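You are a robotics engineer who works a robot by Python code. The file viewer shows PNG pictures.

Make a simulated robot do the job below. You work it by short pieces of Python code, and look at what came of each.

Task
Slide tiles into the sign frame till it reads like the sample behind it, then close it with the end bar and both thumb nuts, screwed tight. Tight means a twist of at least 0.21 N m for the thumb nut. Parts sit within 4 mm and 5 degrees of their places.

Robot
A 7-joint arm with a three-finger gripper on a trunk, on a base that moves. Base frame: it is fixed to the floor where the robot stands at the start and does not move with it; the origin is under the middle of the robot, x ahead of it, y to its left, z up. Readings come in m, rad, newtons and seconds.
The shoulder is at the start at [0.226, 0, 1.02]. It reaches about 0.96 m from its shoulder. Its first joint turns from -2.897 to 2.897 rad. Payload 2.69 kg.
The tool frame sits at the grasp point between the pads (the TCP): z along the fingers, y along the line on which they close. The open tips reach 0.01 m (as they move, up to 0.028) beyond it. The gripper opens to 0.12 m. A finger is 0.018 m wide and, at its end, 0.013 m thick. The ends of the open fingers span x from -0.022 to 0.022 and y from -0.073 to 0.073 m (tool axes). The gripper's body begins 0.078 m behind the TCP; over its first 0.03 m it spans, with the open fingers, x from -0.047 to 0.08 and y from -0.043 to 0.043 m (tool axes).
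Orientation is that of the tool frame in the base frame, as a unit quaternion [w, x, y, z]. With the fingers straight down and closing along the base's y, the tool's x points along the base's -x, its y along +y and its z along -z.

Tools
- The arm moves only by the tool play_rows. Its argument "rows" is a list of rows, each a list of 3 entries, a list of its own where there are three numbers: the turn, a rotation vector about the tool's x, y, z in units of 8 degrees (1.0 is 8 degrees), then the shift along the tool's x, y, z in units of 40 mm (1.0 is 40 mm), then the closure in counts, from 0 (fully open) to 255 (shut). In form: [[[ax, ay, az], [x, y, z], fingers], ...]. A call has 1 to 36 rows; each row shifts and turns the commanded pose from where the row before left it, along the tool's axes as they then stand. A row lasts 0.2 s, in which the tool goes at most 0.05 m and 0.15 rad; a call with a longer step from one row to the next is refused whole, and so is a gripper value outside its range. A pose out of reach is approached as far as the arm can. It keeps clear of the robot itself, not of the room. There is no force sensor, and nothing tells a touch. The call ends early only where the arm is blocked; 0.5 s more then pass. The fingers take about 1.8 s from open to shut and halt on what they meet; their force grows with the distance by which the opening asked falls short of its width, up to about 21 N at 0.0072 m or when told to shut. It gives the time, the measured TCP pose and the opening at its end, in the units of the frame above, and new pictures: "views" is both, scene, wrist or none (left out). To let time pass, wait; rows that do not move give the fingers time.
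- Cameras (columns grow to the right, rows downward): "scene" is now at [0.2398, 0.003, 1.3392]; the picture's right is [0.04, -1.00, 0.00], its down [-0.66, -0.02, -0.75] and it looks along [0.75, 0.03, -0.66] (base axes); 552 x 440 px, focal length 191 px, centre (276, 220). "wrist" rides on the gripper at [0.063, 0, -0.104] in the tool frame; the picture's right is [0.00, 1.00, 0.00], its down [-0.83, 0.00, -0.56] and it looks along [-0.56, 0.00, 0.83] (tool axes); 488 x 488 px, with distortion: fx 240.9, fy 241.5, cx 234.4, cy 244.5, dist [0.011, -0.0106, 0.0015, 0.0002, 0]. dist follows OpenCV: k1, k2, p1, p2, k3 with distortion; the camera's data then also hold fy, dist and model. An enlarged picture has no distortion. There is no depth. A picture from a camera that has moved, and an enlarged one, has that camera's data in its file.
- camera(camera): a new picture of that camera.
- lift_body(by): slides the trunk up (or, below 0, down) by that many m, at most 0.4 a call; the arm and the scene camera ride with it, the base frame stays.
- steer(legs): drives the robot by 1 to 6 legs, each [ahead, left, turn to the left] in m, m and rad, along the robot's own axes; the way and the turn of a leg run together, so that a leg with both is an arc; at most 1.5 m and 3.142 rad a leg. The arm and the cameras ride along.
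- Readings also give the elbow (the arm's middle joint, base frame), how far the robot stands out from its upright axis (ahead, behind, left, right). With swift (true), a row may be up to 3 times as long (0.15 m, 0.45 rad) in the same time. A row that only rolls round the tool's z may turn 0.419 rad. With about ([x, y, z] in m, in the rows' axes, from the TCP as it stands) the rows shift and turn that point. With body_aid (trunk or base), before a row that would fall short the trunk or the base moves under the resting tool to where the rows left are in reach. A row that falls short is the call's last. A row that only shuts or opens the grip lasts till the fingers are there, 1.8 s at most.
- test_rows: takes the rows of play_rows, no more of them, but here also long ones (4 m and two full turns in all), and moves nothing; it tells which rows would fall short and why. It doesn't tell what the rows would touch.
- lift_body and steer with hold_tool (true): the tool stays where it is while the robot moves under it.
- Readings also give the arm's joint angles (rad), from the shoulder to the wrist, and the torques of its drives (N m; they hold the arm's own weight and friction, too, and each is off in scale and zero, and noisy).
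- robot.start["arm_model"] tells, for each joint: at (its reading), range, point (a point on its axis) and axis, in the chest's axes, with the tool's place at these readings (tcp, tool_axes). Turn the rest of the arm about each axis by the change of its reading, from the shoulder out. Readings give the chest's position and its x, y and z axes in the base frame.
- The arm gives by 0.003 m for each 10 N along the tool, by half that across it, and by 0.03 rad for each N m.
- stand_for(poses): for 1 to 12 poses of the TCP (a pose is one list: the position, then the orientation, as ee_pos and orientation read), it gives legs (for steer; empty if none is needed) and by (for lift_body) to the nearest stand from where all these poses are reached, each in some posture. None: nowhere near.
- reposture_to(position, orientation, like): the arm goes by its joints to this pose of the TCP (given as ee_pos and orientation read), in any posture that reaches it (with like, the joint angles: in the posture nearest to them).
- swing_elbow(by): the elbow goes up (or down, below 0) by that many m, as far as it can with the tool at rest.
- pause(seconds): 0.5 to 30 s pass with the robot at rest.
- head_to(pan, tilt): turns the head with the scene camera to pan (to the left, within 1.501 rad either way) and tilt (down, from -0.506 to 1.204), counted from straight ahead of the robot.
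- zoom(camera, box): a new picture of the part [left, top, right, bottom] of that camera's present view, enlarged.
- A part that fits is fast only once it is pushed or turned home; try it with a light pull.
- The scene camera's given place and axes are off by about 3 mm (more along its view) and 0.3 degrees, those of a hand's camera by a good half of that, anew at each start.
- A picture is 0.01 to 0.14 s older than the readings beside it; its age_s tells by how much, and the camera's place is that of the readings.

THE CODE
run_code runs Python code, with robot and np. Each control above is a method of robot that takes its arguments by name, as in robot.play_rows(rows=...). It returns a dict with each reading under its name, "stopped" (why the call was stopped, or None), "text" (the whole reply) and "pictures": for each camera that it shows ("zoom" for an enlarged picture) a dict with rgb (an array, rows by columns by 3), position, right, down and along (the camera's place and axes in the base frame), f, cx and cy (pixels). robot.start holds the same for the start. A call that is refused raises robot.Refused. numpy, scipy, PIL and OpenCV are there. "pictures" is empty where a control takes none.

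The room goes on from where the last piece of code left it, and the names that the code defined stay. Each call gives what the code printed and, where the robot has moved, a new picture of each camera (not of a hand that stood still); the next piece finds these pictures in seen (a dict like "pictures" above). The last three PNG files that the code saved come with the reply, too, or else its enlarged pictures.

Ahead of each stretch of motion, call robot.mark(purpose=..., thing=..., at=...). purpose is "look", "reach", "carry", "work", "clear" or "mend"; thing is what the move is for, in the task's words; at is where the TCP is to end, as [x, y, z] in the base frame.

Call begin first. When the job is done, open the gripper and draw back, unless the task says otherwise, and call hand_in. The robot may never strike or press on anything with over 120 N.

Request:
begin()

```text
The code runs in /workdir/runs/start0.
time: 0.0
ee_pos: [0.4425, 0.2284, 1.0493]
orientation: [0.0, 0.0, 1.0, 0.001]
gripper_width: 0.1201
joint angles: [-1.986, 1.899, 0.942, 2.124, -2.208, -1.88, -0.347]
joint torques: [-0.85, 12.11, -7.14, -4.74, -0.01, 0.0, -0.06]
elbow: [0.1148, 0.3179, 1.1586]
trunk travel left (down, up): [-0.597, 0.016]
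robot x, y, heading: [0.001, 0.0013, 0.0]
stands out: [0.49, 0.306, 0.392, 0.306]
chest position: [0.1257, -0.0001, 1.0204]
chest axes: [[1.0, 0.0, 0.0], [0.0, 1.0, 0.0], [0.0, 0.0, 1.0]]
head pan, tilt: [0.035, 0.726]
at 0 s; pictures: scene, wrist
```

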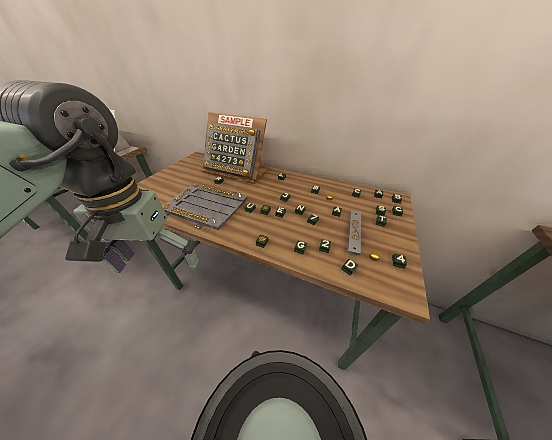

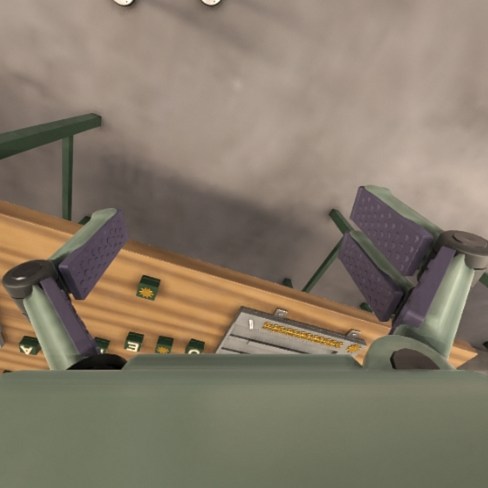

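```python
import json
from PIL import Image
print({k:v for k,v in robot.start.items() if k not in ('pictures',)})
for k,v in robot.start['pictures'].items():
    print(k,{a:(b if a!='rgb' else b.shape) for a,b in v.items()})
z=robot.zoom(camera='scene',box=[190,105,290,185])
Image.fromarray(z['pictures']['zoom']['rgb']).save('a.png')
print({a:(b if a!='rgb' else b.shape) for a,b in z['pictures']['zoom'].items()})
z=robot.zoom(camera='scene',box=[155,165,265,245])
Image.fromarray(z['pictures']['zoom']['rgb']).save('b.png')
z=robot.zoom(camera='scene',box=[235,160,425,290])
Image.fromarray(z['pictures']['zoom']['rgb']).save('c.png')
```

```text
{'stopped': None, 'text': 'time: 0.0\nee_pos: [0.4425, 0.2284, 1.0493]\norientation: [0.0, 0.0, 1.0, 0.001]\ngripper_width: 0.1201\njoint angles: [-1.986, 1.899, 0.942, 2.124, -2.208, -1.88, -0.347]\njoint torques: [-0.85, 12.11, -7.14, -4.74, -0.01, 0.0, -0.06]\nelbow: [0.1148, 0.3179, 1.1586]\ntrunk travel left (down, up): [-0.597, 0.016]\nrobot x, y, heading: [0.001, 0.0013, 0.0]\nstands out: [0.49, 0.306, 0.392, 0.306]\nchest position: [0.1257, -0.0001, 1.0204]\nchest axes: [[1.0, 0.0, 0.0], [0.0, 1.0, 0.0], [0.0, 0.0, 1.0]]\nhead pan, tilt: [0.035, 0.726]', 'time': 0.0, 'ee_pos': [0.4425, 0.2284, 1.0493], 'orientation': [0.0, 0.0, 1.0, 0.001], 'gripper_width': 0.1201, 'joint angles': [-1.986, 1.899, 0.942, 2.124, -2.208, -1.88, -0.347], 'joint torques': [-0.85, 12.11, -7.14, -4.74, -0.01, 0.0, -0.06], 'elbow': [0.1148, 0.3179, 1.1586], 'trunk travel left (down, up)': [-0.597, 0.016], 'robot x, y, heading': [0.001, 0.0013, 0.0], 'stands out': [0.49, 0.306, 0.392, 0.306], 'chest position': [0.1257, -0.0001, 1.0204], 'chest axes': [[1.0, 0.0, 0.0], [0.0, 1.0, 0.0], [0.0, 0.0, 1.0]], 'head pan, tilt': [0.035, 0.726], 'arm_model':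 {'at': [-1.98671, 1.89909, 0.943, 2.12441, -2.20767, -1.87902, -0.3475], 'range': [[-2.86234, 2.86234], [-1.15192, 2.16421], [-2.56563, 2.56563], [0.03491, 2.56563], [-2.86234, 2.86234], [-2.00713, 2.00713], [-3.00197, 3.00197]], 'point': [[0.1, 0.0, 0.1], [0.1, 0.0, 0.0], [0.0587, 0.0935, 0.0348], [-0.0089, 0.3171, 0.1357], [0.098, 0.3086, 0.1907], [0.3173, 0.2292, 0.2649], [0.3173, 0.2292, 0.1949]], 'axis': [[0.0, 0.0, -1.0], [0.9147, 0.4041, 0.0], [-0.3825, 0.8659, 0.3225], [0.4318, 0.4761, -0.7661], [0.8959, -0.3244, 0.3034], [-0.3404, -0.9403, 0.0001], [0.0, -0.0001, -1.0]], 'slides': [False, False, False, False, False, False, False], 'tcp': [0.3173, 0.2292, 0.0295], 'tool_axes': [[-1.0, -0.0002, 0.0], [-0.0002, 1.0, -0.0001], [0.0, -0.0001, -1.0]]}}
scene {'position': array([0.2398, 0.003 , 1.3392]), 'right': array([ 0.0353, -0.9994,  0.    ]), 'down': array([-0.6639, -0.0235, -0.7475]), 'along': array([ 0.747 ,  0.0264, -0.6643]), 'f': 191.1, 'cx': 276.0, 'cy': 220.0, 'age_s': 0.022, 'rgb': (440, 552, 3)}
wrist {'position': array([0.3803, 0.229 , 1.1544]), 'right': array([-4.8e-03,  1.0e+00, -3.0e-04]), 'down': array([0.8313, 0.0042, 0.5559]), 'along': array([ 0.5558,  0.0024, -0.8313]), 'f': 240.9, 'cx': 234.4, 'cy': 244.5, 'fy': 241.5, 'dist': array([ 0.011 , -0.0106,  0.0015,  0.0002,  0.    ]), 'model': 'radial', 'age_s': 0.034, 'rgb': (488, 488, 3)}
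{'position': array([0.2398, 0.003 , 1.3392]), 'right': array([ 0.0353, -0.9994,  0.    ]), 'down': array([-0.6639, -0.0235, -0.7475]), 'along': array([ 0.747 ,  0.0264, -0.6643]), 'f': 1051.2, 'cx': 474.0, 'cy': 632.5, 'age_s': 0.022, 'rgb': (440, 552, 3)}
at 0 s; pictures: a.png, b.png, c.png
```

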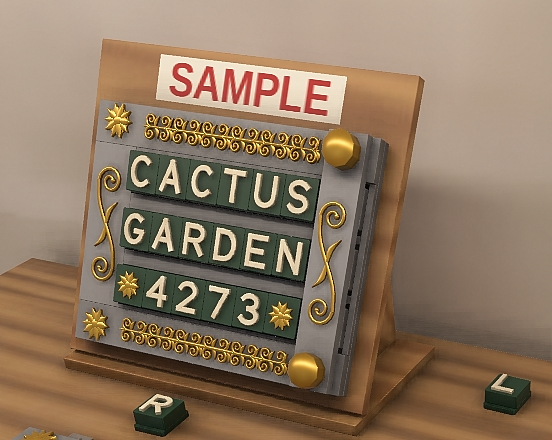

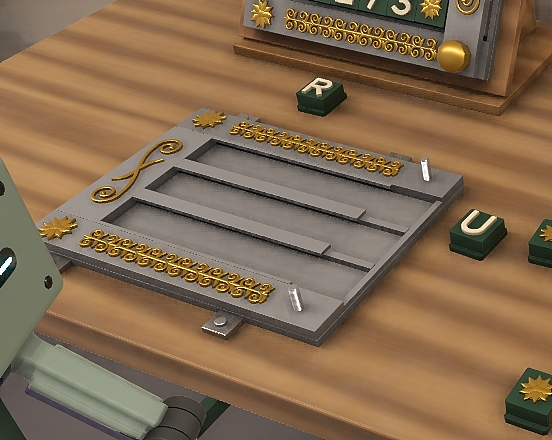

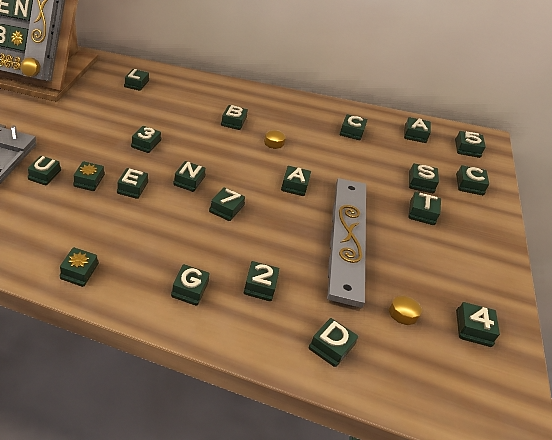

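```python
def zm(cam,box,name=None,scale=2):
    z=robot.zoom(camera=cam,box=box)['pictures']['zoom']
    if name:
        im=Image.fromarray(z['rgb'])
        im=im.resize((int(im.width*scale),int(im.height*scale)),Image.LANCZOS); im.save(name)
    return z
z1=zm('scene',[200,182,255,232],'a.png')
z2=zm('scene',[240,190,300,235],'b.png')
z3=zm('scene',[335,225,415,280],'c.png')
```

```text
at 0 s; pictures: a.png, b.png, c.png
```

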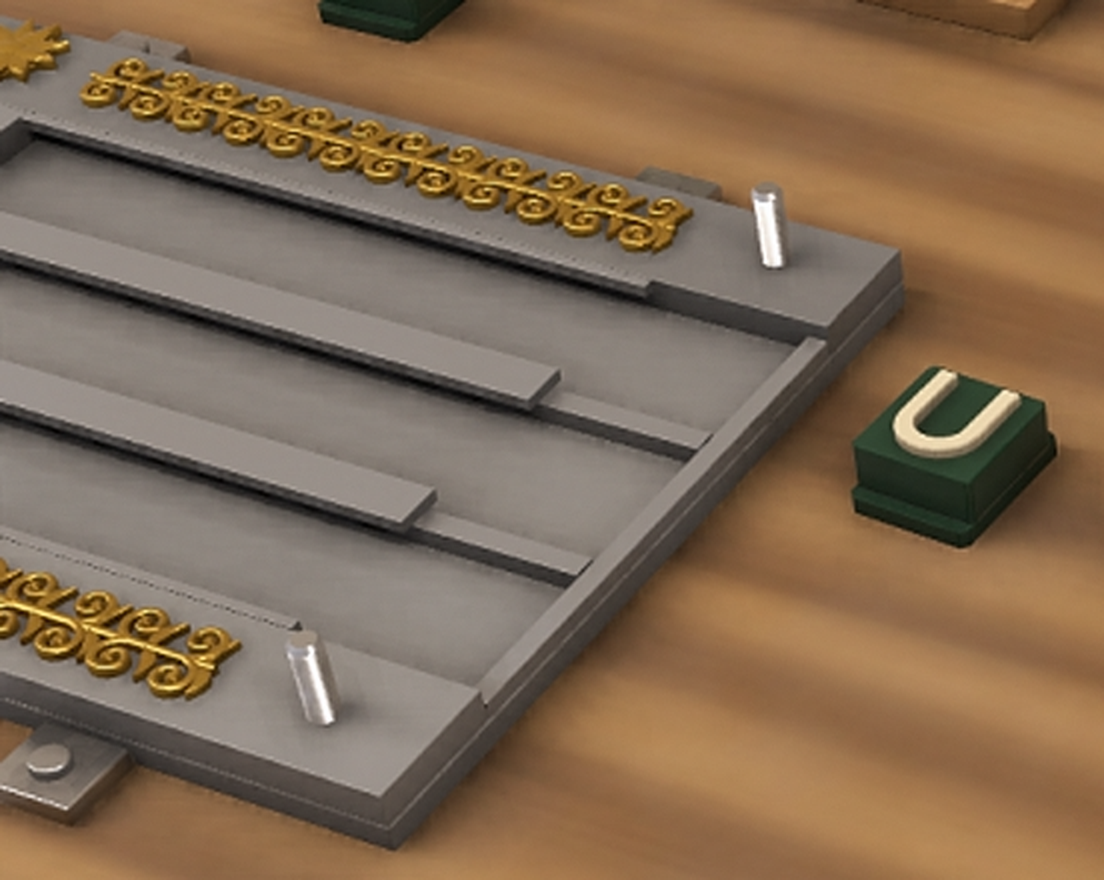

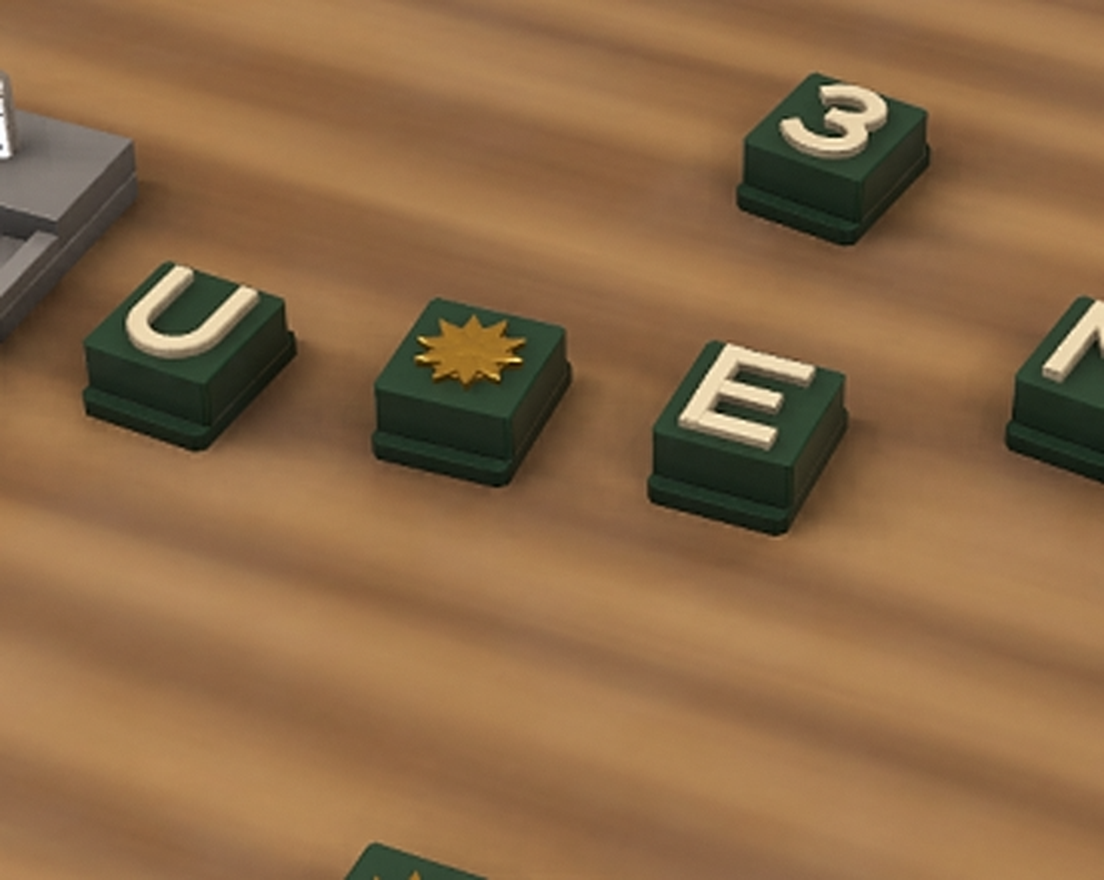

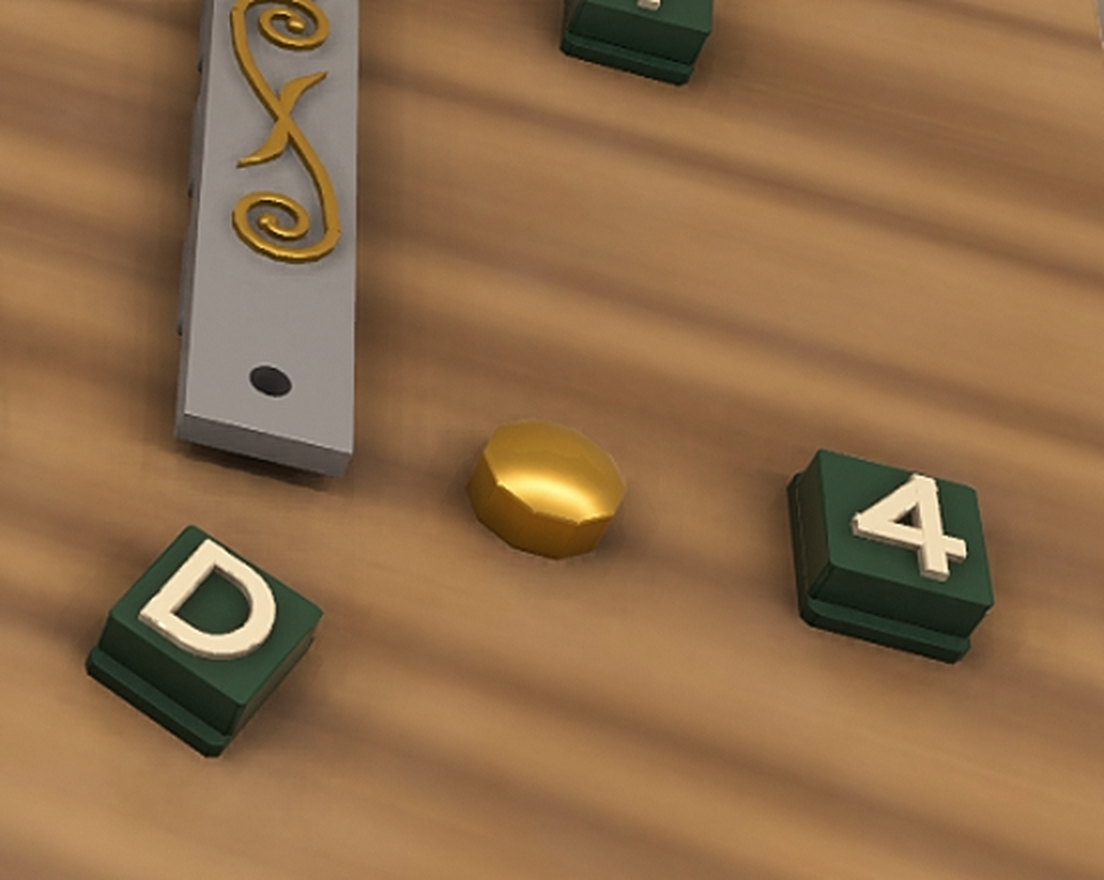

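```python
import cv2
w1=zm('wrist',[110,255,190,335],'a.png',2)
w2=zm('wrist',[210,285,330,365],'b.png',2)
s4=zm('scene',[240,222,285,258],'c.png',2)
for z in (w1,w2,s4): print({a:(b if a!='rgb' else b.shape) for a,b in z.items()})
```

```text
{'position': array([0.3803, 0.229 , 1.1544]), 'right': array([-4.8e-03,  1.0e+00, -3.0e-04]), 'down': array([0.8313, 0.0042, 0.5559]), 'along': array([ 0.5558,  0.0024, -0.8313]), 'f': 1472.4, 'cx': 758.8, 'cy': -62.6, 'age_s': 0.034, 'rgb': (488, 488, 3)}
{'position': array([0.3803, 0.229 , 1.1544]), 'right': array([-4.8e-03,  1.0e+00, -3.0e-04]), 'down': array([0.8313, 0.0042, 0.5559]), 'along': array([ 0.5558,  0.0024, -0.8313]), 'f': 982.0, 'cx': 99.3, 'cy': -82.0, 'age_s': 0.034, 'rgb': (488, 488, 3)}
{'position': array([0.2398, 0.003 , 1.3392]), 'right': array([ 0.0353, -0.9994,  0.    ]), 'down': array([-0.6639, -0.0235, -0.7475]), 'along': array([ 0.747 ,  0.0264, -0.6643]), 'f': 2336.0, 'cx': 441.0, 'cy': -24.4, 'age_s': 0.022, 'rgb': (440, 552, 3)}
at 0 s; pictures: a.png, b.png, c.png
```

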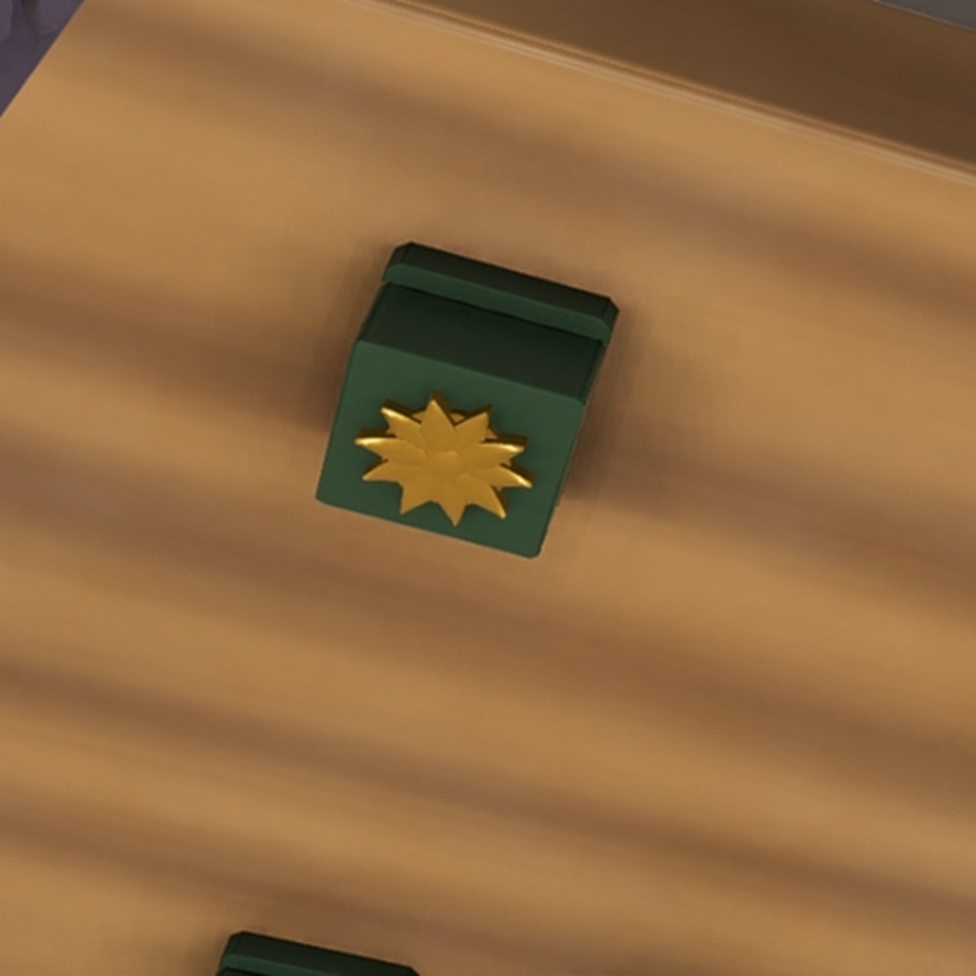

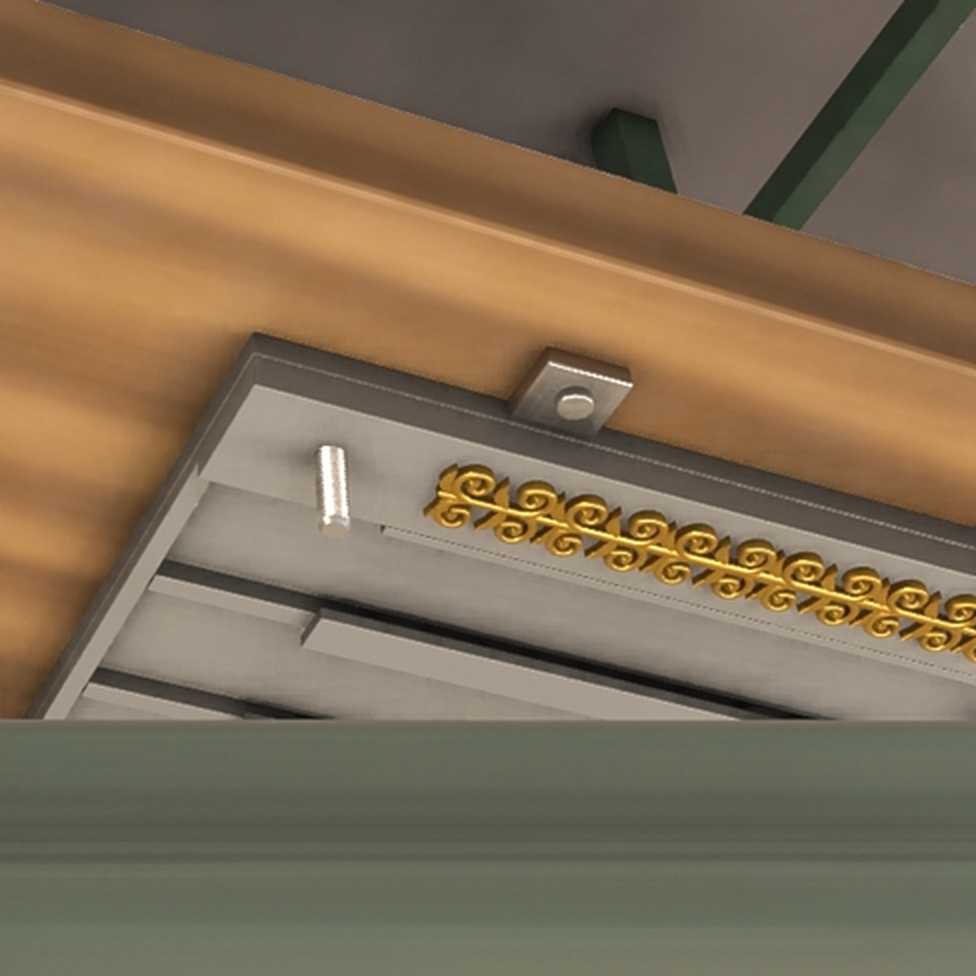

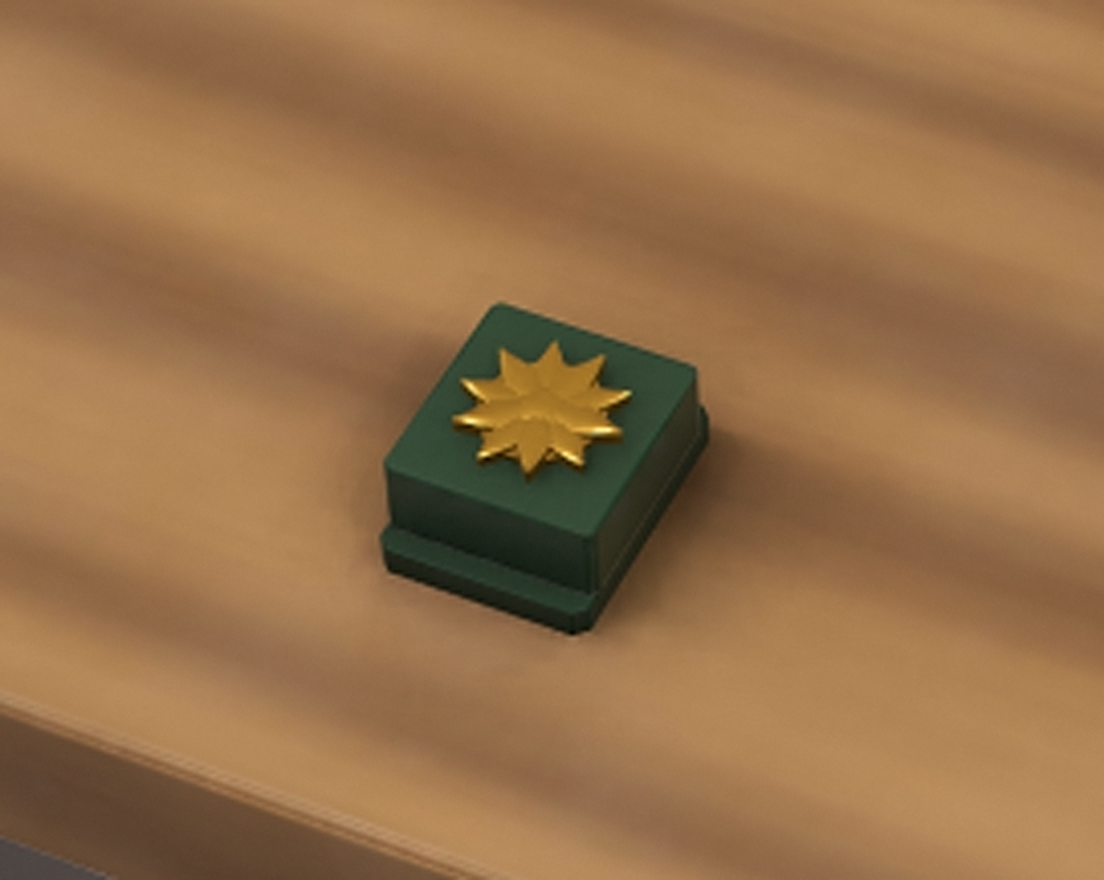

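```python
np.set_printoptions(precision=4,suppress=True,linewidth=150)
def ray(c,u,v,s=1):
    # u,v in picture scaled by s (pixel-edge based)
    u=(u+0.5)/s-0.5; v=(v+0.5)/s-0.5
    if 'dist' in c and c.get('dist') is not None:
        K=np.array([[c['f'],0,c['cx']],[0,c['fy'],c['cy']],[0,0,1]])
        x,y=cv2.undistortPoints(np.array([[[u,v]]],float),K,np.array(c['dist']))[0,0]
    else:
        x=(u-c['cx'])/c['f']; y=(v-c['cy'])/c.get('fy',c['f'])
    d=np.array(c['along'])+x*np.array(c['right'])+y*np.array(c['down'])
    return np.array(c['position']),d/np.linalg.norm(d)
def tri(rs):
    A=np.zeros((3,3));b=np.zeros(3)
    for o,d in rs:
        M=np.eye(3)-np.outer(d,d);A+=M;b+=M@o
    p=np.linalg.solve(A,b)
    return p,[np.linalg.norm(np.cross(p-o,d)) for o,d in rs]
def onz(c,u,v,z,s=1):
    o,d=ray(c,u,v,s); return o+d*(z-o[2])/d[2]
def proj(c,P,s=1):
    P=np.atleast_2d(P)-np.array(c['position'])
    x=P@c['right'];y=P@c['down'];z=P@c['along']
    x=x/z;y=y/z
    if 'dist' in c and c.get('dist') is not None:
        k1,k2,p1,p2,k3=c['dist'];r2=x*x+y*y
        f=1+k1*r2+k2*r2**2+k3*r2**3
        x,y=x*f+2*p1*x*y+p2*(r2+2*x*x),y*f+p1*(r2+2*y*y)+2*p2*x*y
    uv=np.stack([c['cx']+c['f']*x,c['cy']+c.get('fy',c['f'])*y],1)
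    return (uv+0.5)*s-0.5
for a,b in [((357,340),(594,538)),((586,402),(385,465)),((539,558),(497,302)),((316,499),(697,368))]:
    print(tri([ray(w1,*a,2),ray(s4,*b,2)]))
for a,b in [((254,385),(386,796)),((335,527),(302,638)),((255,333),(395,849)),((330,450),(321,716)),((316,619),(405,518)),((305,646),(437,488))]:
    print(tri([ray(w2,*a,2),ray(z1,*b,2)]))
```

```text
(array([0.6796, 0.0597, 0.8333]), [np.float64(0.0012705273386163353), np.float64(0.0012705273386164288)])
(array([0.6925, 0.091 , 0.833 ]), [np.float64(0.001465214333414248), np.float64(0.0014652143334143366)])
(array([0.7259, 0.078 , 0.8328]), [np.float64(0.0014506469957933695), np.float64(0.0014506469957934307)])
(array([0.7117, 0.0469, 0.8344]), [np.float64(0.0015938395082453099), np.float64(0.001593839508245123)])
(array([0.7624, 0.2446, 0.8284]), [np.float64(0.0014806523278819614), np.float64(0.0014806523278818693)])
(array([0.7865, 0.2645, 0.8521]), [np.float64(0.001969985150758791), np.float64(0.0019699851507586374)])
(array([0.7606, 0.2451, 0.8136]), [np.float64(0.0016833780518016716), np.float64(0.0016833780518016313)])
(array([0.7841, 0.2642, 0.831 ]), [np.float64(0.001960735662391182), np.float64(0.0019607356623912555)])
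(array([0.8549, 0.2636, 0.8304]), [np.float64(0.002098099875740779), np.float64(0.002098099875740726)])
(array([0.8725, 0.2613, 0.8262]), [np.float64(0.0016102274976832866), np.float64(0.0016102274976832057)])
at 0 s; pictures: none, as the robot has not moved
```

```python
S0=robot.start['pictures']['scene']
ZT=0.814
for n,p in dict(tab_nr=(429,320),tab_fr=(410,193),tab_fl=(196,152),tab_near=(200,237)).items(): print(n,onz(S0,*p,ZT))
zc=zm('scene',[235,160,425,290])
zb=zm('scene',[155,165,265,245])
pix=dict(L=(136,75),B=(234,112),C1=(354,122),A1=(419,125),n5=(472,139),n3=(146,133),U=(44,164),st1=(89,170),E=(132,177),N=(189,170),n7=(228,198),A2=(296,175),S=(425,172),C2=(474,174),T=(427,203),st2=(78,260),G=(190,278),n2=(262,274),D=(335,335),n4=(481,317),nut1=(275,137),nut2=(406,306),barh1=(351,188),barh2=(347,287))
P0={n:onz(zc,*p,0.834) for n,p in pix.items()}
P0['R']=onz(zb,319,87,0.834)
for n,p in P0.items(): print(n,p)
for n,p in dict(fr_nr=(320,335),fr_fr=(463,176),fr_fl=(205,107),stud1=(298,309),stud2=(427,180)).items(): print(n,onz(zb,*p,0.828))
```

```text
tab_nr [ 0.4527 -0.3881  0.814 ]
tab_fr [ 1.0535 -0.6278  0.814 ]
tab_fl [1.5168 0.6005 0.814 ]
tab_near [0.7241 0.3061 0.814 ]
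L [1.1746 0.0046 0.834 ]
B [ 1.0524 -0.1625  0.834 ]
C1 [ 1.0286 -0.3566  0.834 ]
A1 [ 1.0234 -0.4604  0.834 ]
n5 [ 0.986  -0.5296  0.834 ]
n3 [ 0.9845 -0.0139  0.834 ]
U [0.8973 0.1386 0.834 ]
st1 [0.8851 0.0703 0.834 ]
E [0.8709 0.0065 0.834 ]
N [ 0.8903 -0.0772  0.834 ]
n7 [ 0.8289 -0.1277  0.834 ]
A2 [ 0.884  -0.2326  0.834 ]
S [ 0.8978 -0.4235  0.834 ]
C2 [ 0.8955 -0.4933  0.834 ]
T [ 0.828  -0.4003  0.834 ]
st2 [0.705  0.0702 0.834 ]
G [ 0.6806 -0.0661  0.834 ]
n2 [ 0.69   -0.1531  0.834 ]
D [ 0.6048 -0.2185  0.834 ]
n4 [ 0.6348 -0.3876  0.834 ]
nut1 [ 0.9805 -0.2189  0.834 ]
nut2 [ 0.6474 -0.3092  0.834 ]
barh1 [ 0.8569 -0.3047  0.834 ]
barh2 [ 0.6732 -0.2497  0.834 ]
R [1.1261 0.337  0.834 ]
fr_nr [0.7611 0.2417 0.828 ]
fr_fr [0.9773 0.1637 0.828 ]
fr_fl [1.0918 0.4476 0.828 ]
stud1 [0.7897 0.2668 0.828 ]
stud2 [0.9697 0.1961 0.828 ]
at 0 s; pictures: 011_zoom.png, 012_zoom.png
```

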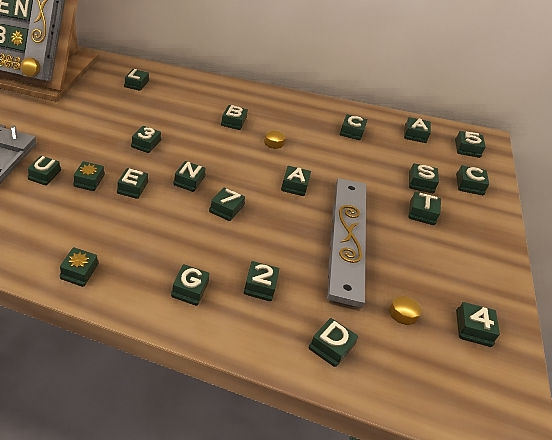

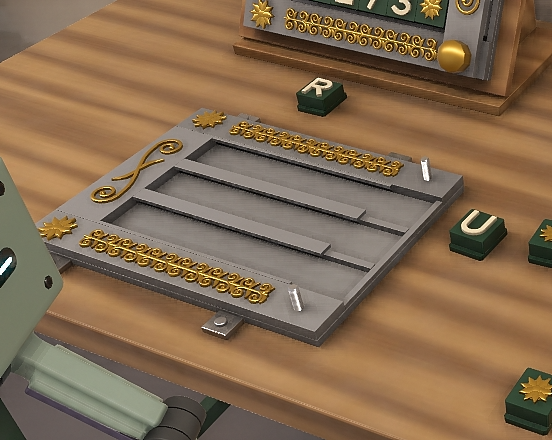

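```python
from scipy.spatial.transform import Rotation as Rot
th=np.radians(-21.4)
U=np.array([np.cos(th),np.sin(th),0]);V=np.array([-np.sin(th),np.cos(th),0])
for n,p in P0.items(): print(n,round(p@U,3),round(p@V,3))
def Rdown(yaw):
    # yaw=0: tool x = -X, y=+Y, z=-Z
    return Rot.from_euler('z',yaw).as_matrix()@np.diag([-1.,1,-1])
def quat(R):
    x,y,z,w=Rot.from_matrix(R).as_quat(); return [w,x,y,z]
def Rq(q): return Rot.from_quat([q[1],q[2],q[3],q[0]]).as_matrix()
poses=[[*P0[n][:2],0.85,*quat(Rdown(th))] for n in ['A1','C1','C2','R','n4','D','st2']]
poses.append([0.83,0.25,0.85,*quat(Rdown(th))])
poses=[[float(x) for x in p] for p in poses]
r=robot.stand_for(poses=poses);print(r['text'])
w=zm('wrist',[90,0,250,60],'a.png',2)
w=zm('scene',[0,60,220,300],'b.png',2)
w=zm('scene',[170,280,400,440],'c.png',2)
```

```text
L 1.092 0.433
B 1.039 0.233
C1 1.088 0.043
A1 1.121 -0.055
n5 1.111 -0.133
n3 0.922 0.346
U 0.785 0.456
st1 0.798 0.388
E 0.808 0.324
N 0.857 0.253
n7 0.818 0.184
A2 0.908 0.106
S 0.99 -0.067
C2 1.014 -0.133
T 0.917 -0.071
st2 0.631 0.323
G 0.658 0.187
n2 0.698 0.109
D 0.643 0.017
n4 0.732 -0.129
nut1 0.993 0.154
nut2 0.716 -0.052
barh1 0.909 0.029
barh2 0.718 0.013
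R 0.925 0.725
legs: None
by: None
at 0 s; pictures: scene, wrist, a.png, b.png, c.png
```

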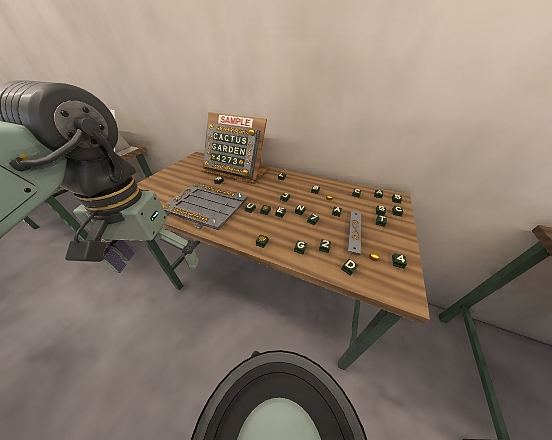

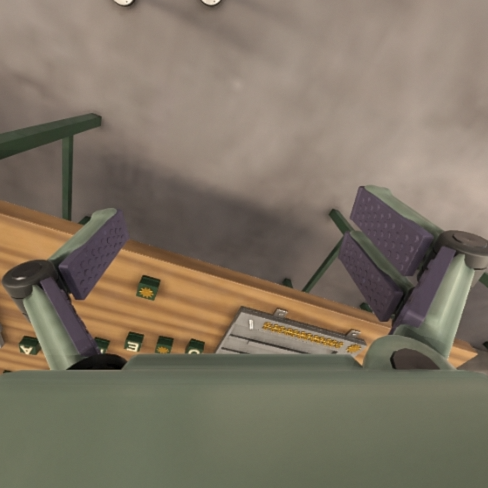

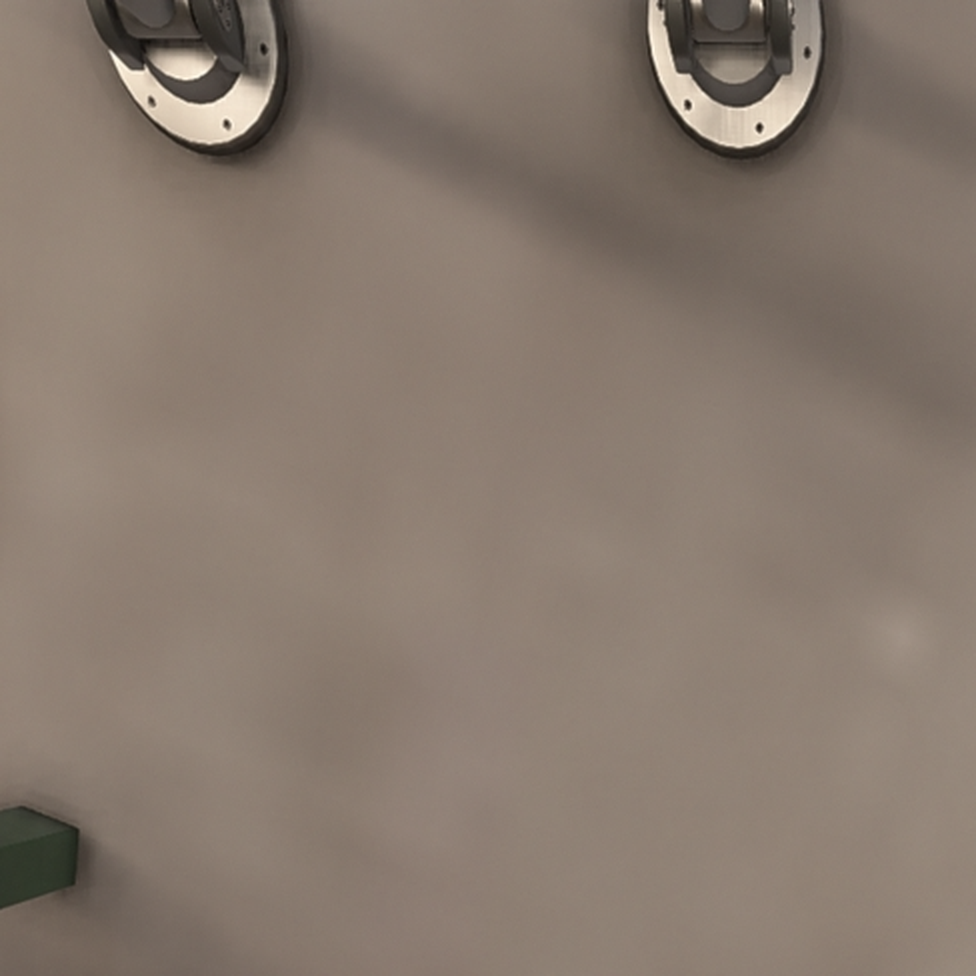

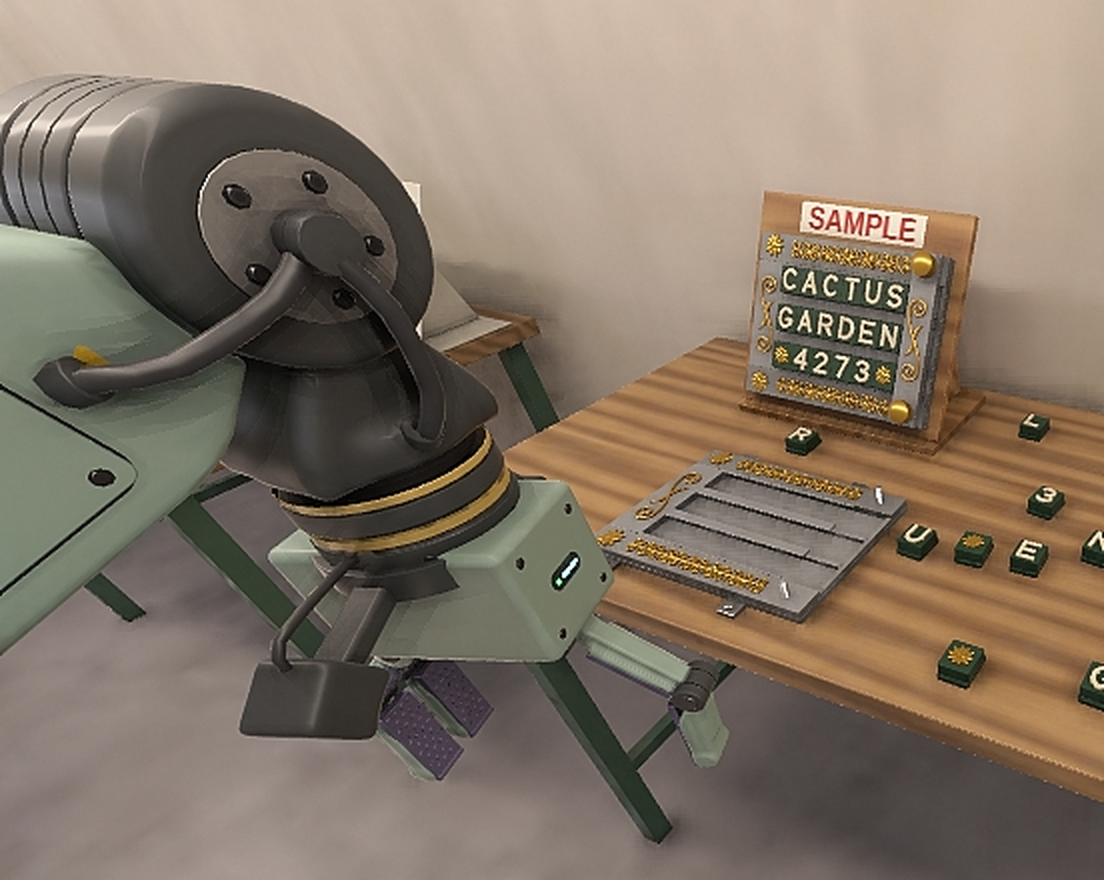

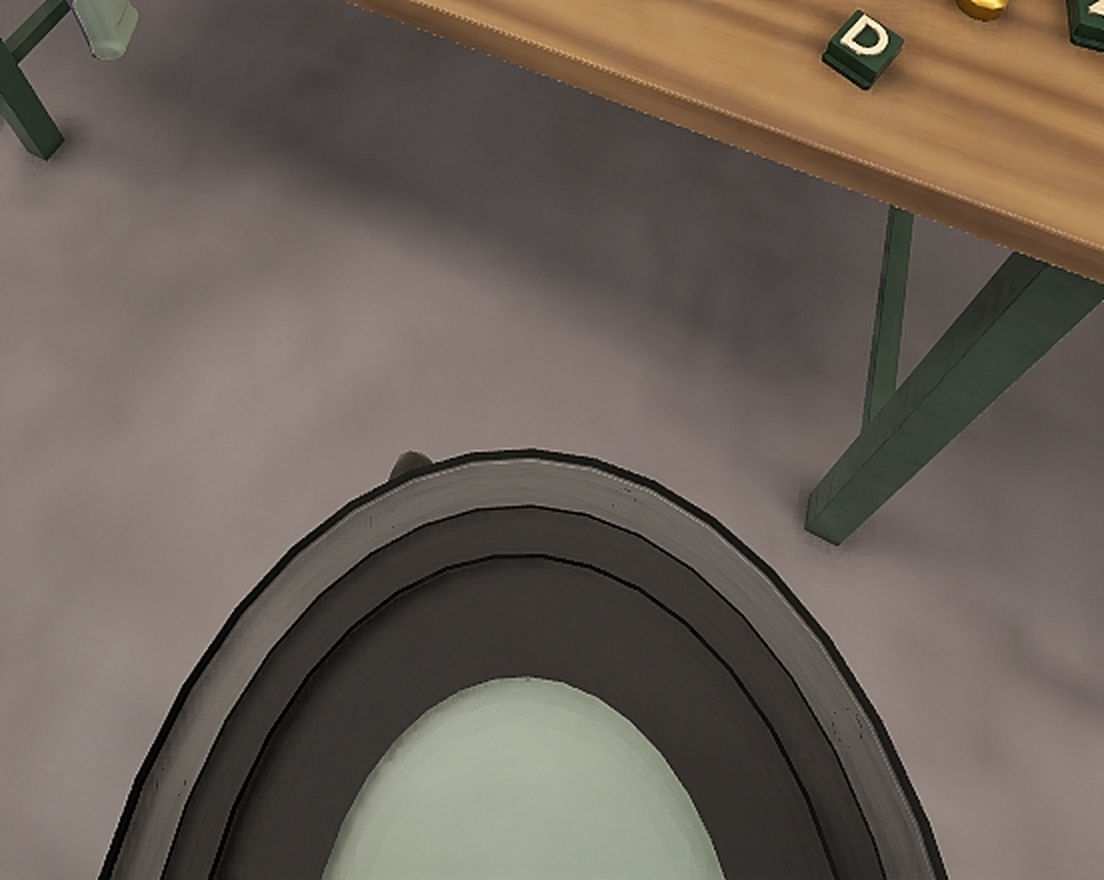

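```python
print('leg foot',onz(S0,343,368,0)@U,onz(S0,343,368,0)@V)
# keep start-view zooms for later two-view measuring
Z0={}
for n,b in dict(fr=[160,178,252,240],t1=[235,160,327,233],t2=[320,170,412,243],t3=[325,215,417,288],t4=[245,205,337,278],smp=[190,108,282,190]).items():
    Z0[n]=zm('scene',b)
tgt=0.219*U+0.06*V
tcp_end=tgt+0.4425*U+0.228*V+[0,0,1.049]
robot.mark(purpose='reach',thing='tile C',at=[float(x) for x in tcp_end])
r=robot.steer(legs=[[0.227,0.017,float(th)]])
print(r['text'])
b=r['robot x, y, heading'];print(np.array([b[0],b[1],0])@U,np.array([b[0],b[1],0])@V)
```

```text
leg foot 0.6026019017181758 -0.15652818825548817
time: 2.0
ee_pos: [0.7207, 0.0292, 1.0495]
orientation: [0.0, 0.183, 0.983, 0.0]
gripper_width: 0.1201
joint angles: [-1.986, 1.899, 0.942, 2.124, -2.208, -1.88, -0.347]
joint torques: [-0.85, 12.04, -6.95, -4.73, -0.01, 0.02, -0.09]
elbow: [0.4485, 0.2325, 1.1585]
trunk travel left (down, up): [-0.597, 0.016]
robot x, y, heading: [0.2219, -0.0219, -0.369]
stands out: [0.491, 0.306, 0.392, 0.306]
chest position: [0.3416, -0.0699, 1.0209]
chest axes: [[0.933, -0.3598, -0.0004], [0.3598, 0.933, 0.0], [0.0004, -0.0001, 1.0]]
head pan, tilt: [0.035, 0.726]
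0.21459208711688887 0.060576036077128415
at 2 s; pictures: scene, wrist, 021_zoom.png, 022_zoom.png, 023_zoom.png
```

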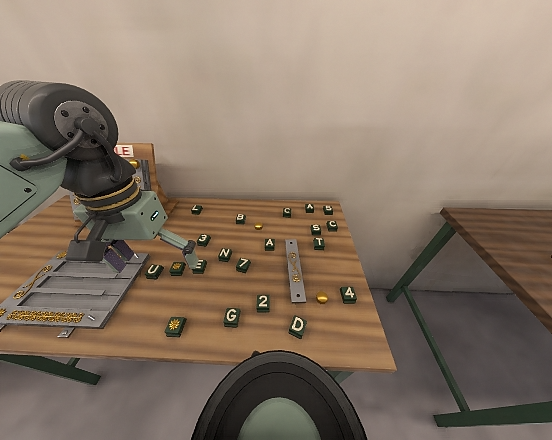

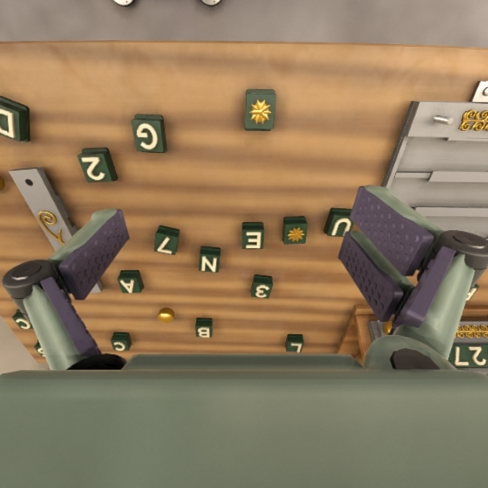

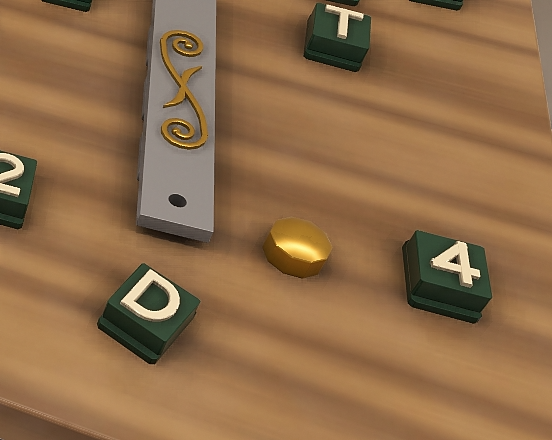

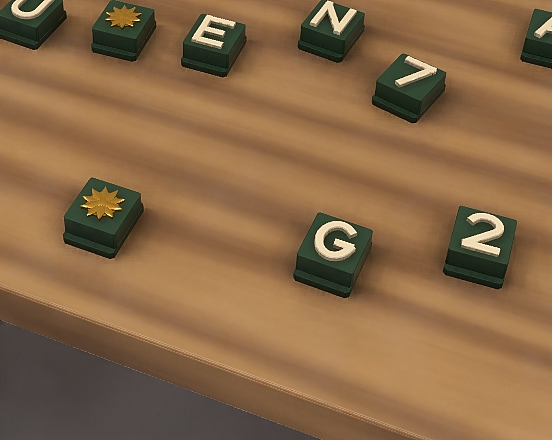

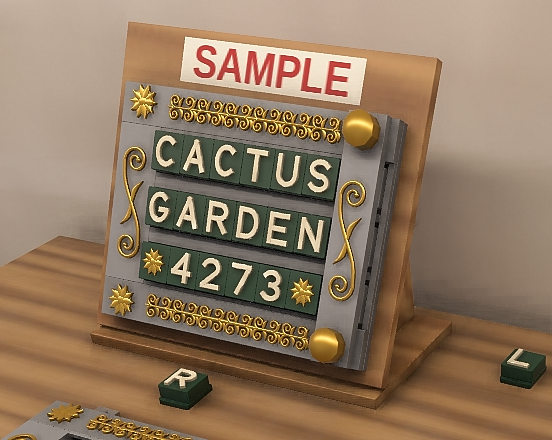

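```python
S1=seen['scene'];W1=seen['wrist'];r1=r
f1=zm('scene',[55,262,147,335],'a.png',2)
f2=zm('wrist',[385,85,488,215],'b.png',2)
f3=zm('scene',[0,250,100,340],'c.png',2)
```

```text
at 2 s; pictures: a.png, b.png, c.png
```

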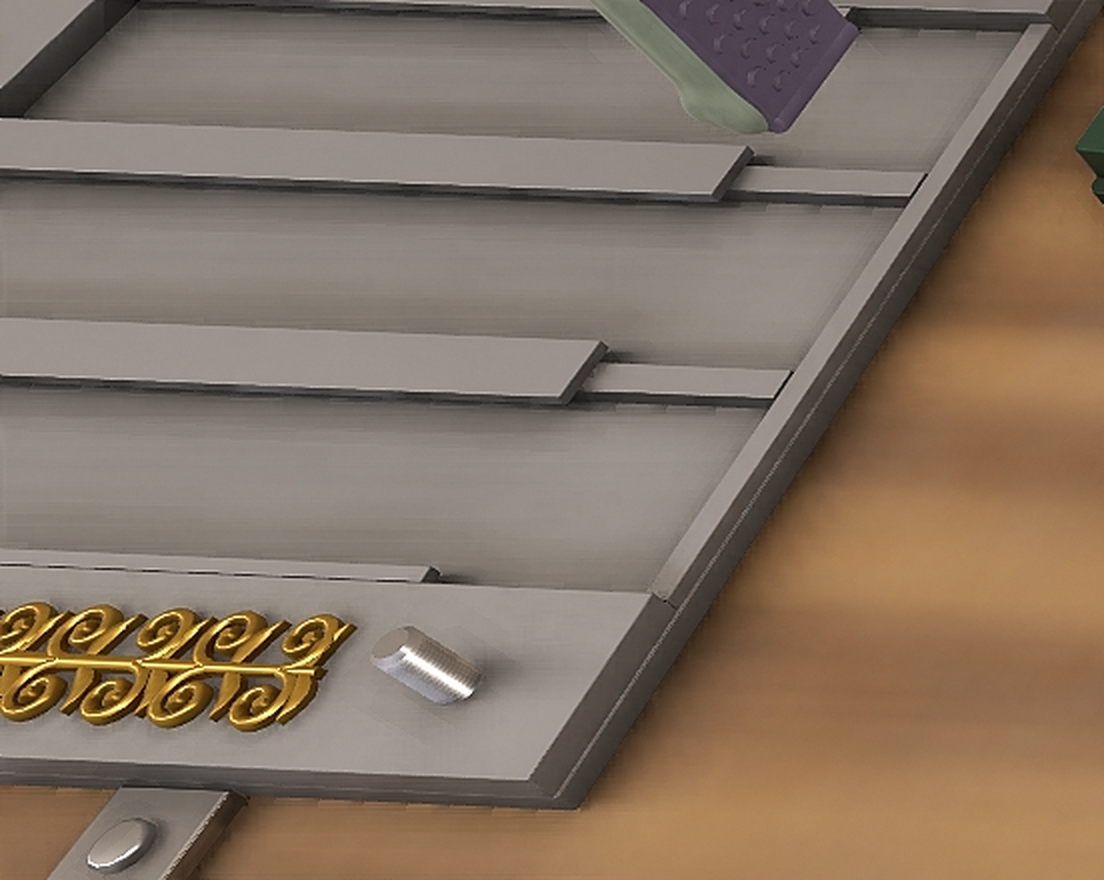

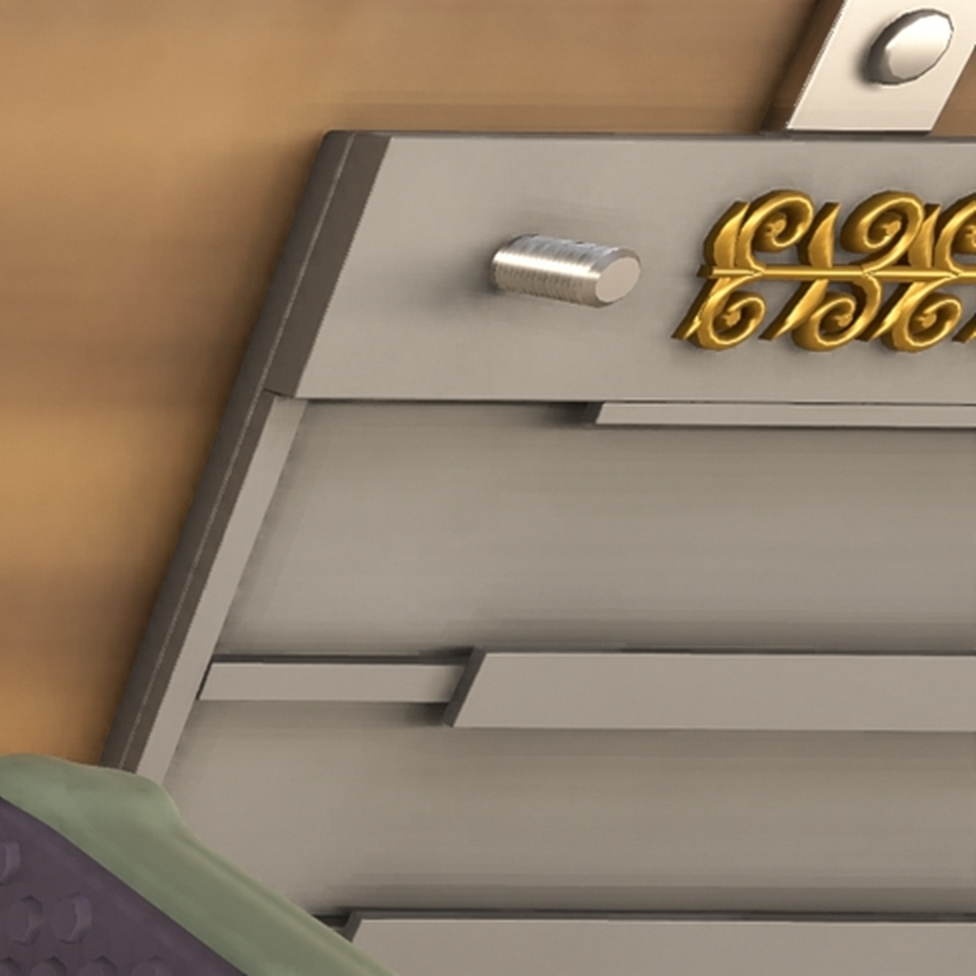

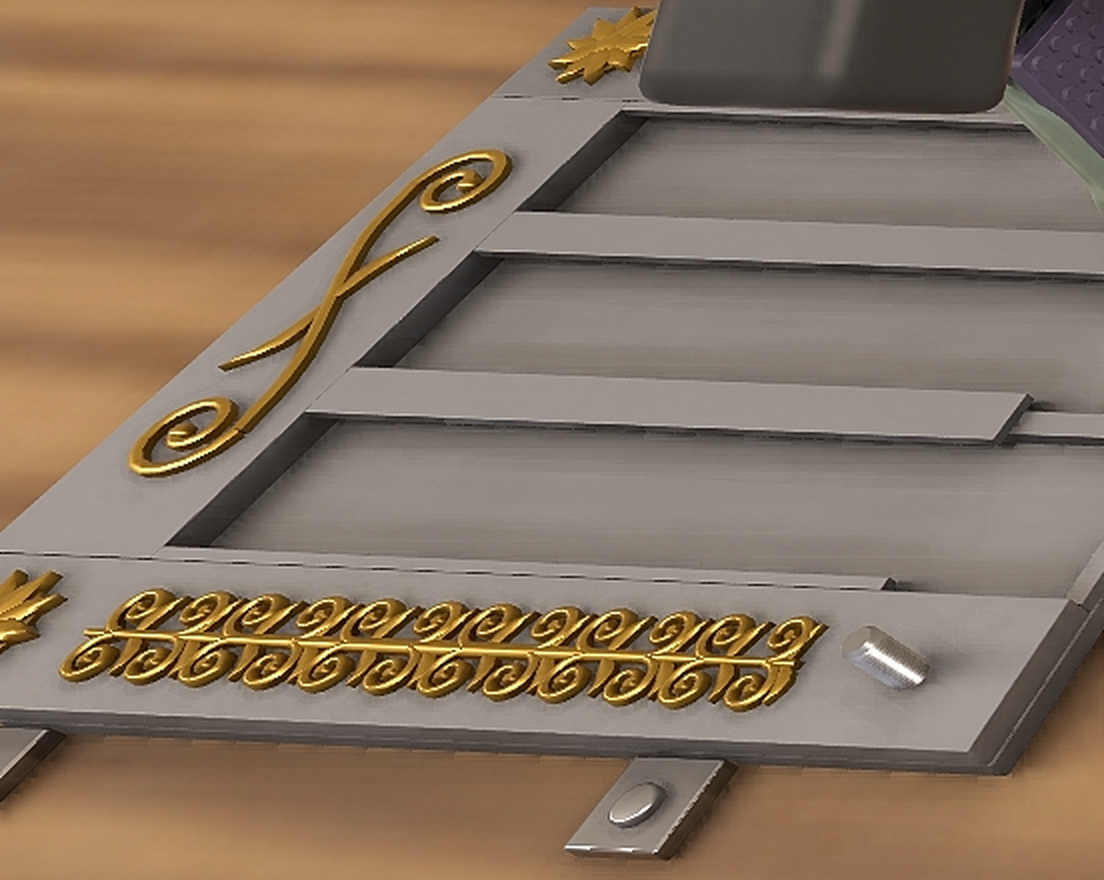

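```python
from scipy.optimize import least_squares
obs={
'A':[(z1,386,796),(w2,254,385),(f1,528,780),(f2,389,137),(f3,968,752)],
'Ab':[(z1,395,849),(w2,255,333),(f1,578,809),(f2,326,131)],
'B':[(z1,479,692),(w2,199,466),(f1,652,594),(f2,296,397),(f3,1069,598)],
'L0':[(z1,297,621),(f1,431,566),(f2,596,423),(f3,888,578)],
'L1n':[(z1,405,518),(w2,316,619),(f1,560,398),(f2,486,652),(f3,995,441)],
'L1f':[(z1,437,488),(w2,305,646),(f1,602,341),(f2,452,726),(f3,1027,394)],
'L2n':[(z1,530,400),(f1,713,195),(f2,360,919)],
'L2f':[(z1,560,369),(f1,748,146)],
'S1':[(z1,302,638),(w2,335,527),(f1,393,643),(f2,618,279)],
'C':[(z1,828,328),(f1,1049,13)],
'r1n':[(f1,773,394),(f2,214,662),(z1,574,573)],
'r1f':[(f1,791,370),(f2,199,698),(z1,590,555)],
}
def uvz(p): p=np.asarray(p); return np.array([p@U,p@V,p[2]])
def xyz(u,v,z): return u*U+v*V+np.array([0,0,z])
for n,o in obs.items():
    p,e=tri([ray(c,u,v,2) for c,u,v in o]);print(n,uvz(p),np.array(e)*1000)
def corr(c,d):
    # d: 3 shift (cam axes), 3 rot (cam axes)
    R=np.stack([c['right'],c['down'],c['along']],1)
    R2=R@Rot.from_rotvec(d[3:6]).as_matrix()
    c2=dict(c);c2['position']=np.array(c['position'])+R@d[:3];c2['right'],c2['down'],c2['along']=R2.T
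    return c2
print(r1['ee_pos'],r1['orientation'])
for c,rr in ((robot.start['pictures']['wrist'],robot.start),(W1,r1)):
    R=Rq(rr['orientation']);print(R.T@(c['position']-np.array(rr['ee_pos'])),R.T@c['right'],R.T@c['along'])
```

```text
A [0.6143 0.5011 0.8351] [2.1864 2.1556 1.0798 2.3749 0.9306]
Ab [0.614  0.5017 0.8185] [2.3734 1.9845 1.7314 2.1421]
B [0.6519 0.5031 0.8327] [2.5557 3.2645 1.3188 2.5298 1.7334]
L0 [0.6533 0.5498 0.8394] [1.6624 1.2959 1.6942 1.0033]
L1n [0.6928 0.5522 0.836 ] [3.0126 2.1071 1.0114 2.5553 0.9006]
L1f [0.7078 0.5551 0.8334] [2.9086 2.0766 1.2072 3.2452 1.0068]
L2n [0.7408 0.5469 0.8421] [1.365  1.8142 1.665 ]
L2f [0.7596 0.5528 0.837 ] [0.7339 0.7339]
S1 [0.6308 0.529  0.8565] [2.6385 2.032  1.7301 2.1286]
C [0.8028 0.5013 0.8357] [0.8415 0.8415]
r1n [0.6934 0.5026 0.8385] [2.2999 1.7256 1.5395]
r1f [0.6994 0.5019 0.8393] [1.992  1.5008 1.7278]
[0.7207, 0.0292, 1.0495] [0.0, 0.183, 0.983, 0.0]
[ 0.0622  0.0008 -0.1051] [0.0048 1.     0.0023] [-0.5558  0.0007  0.8313]
[ 0.0632 -0.0001 -0.1033] [0.0038 1.     0.0005] [-0.555   0.0017  0.8319]
at 2 s; pictures: none, as the robot has not moved
```

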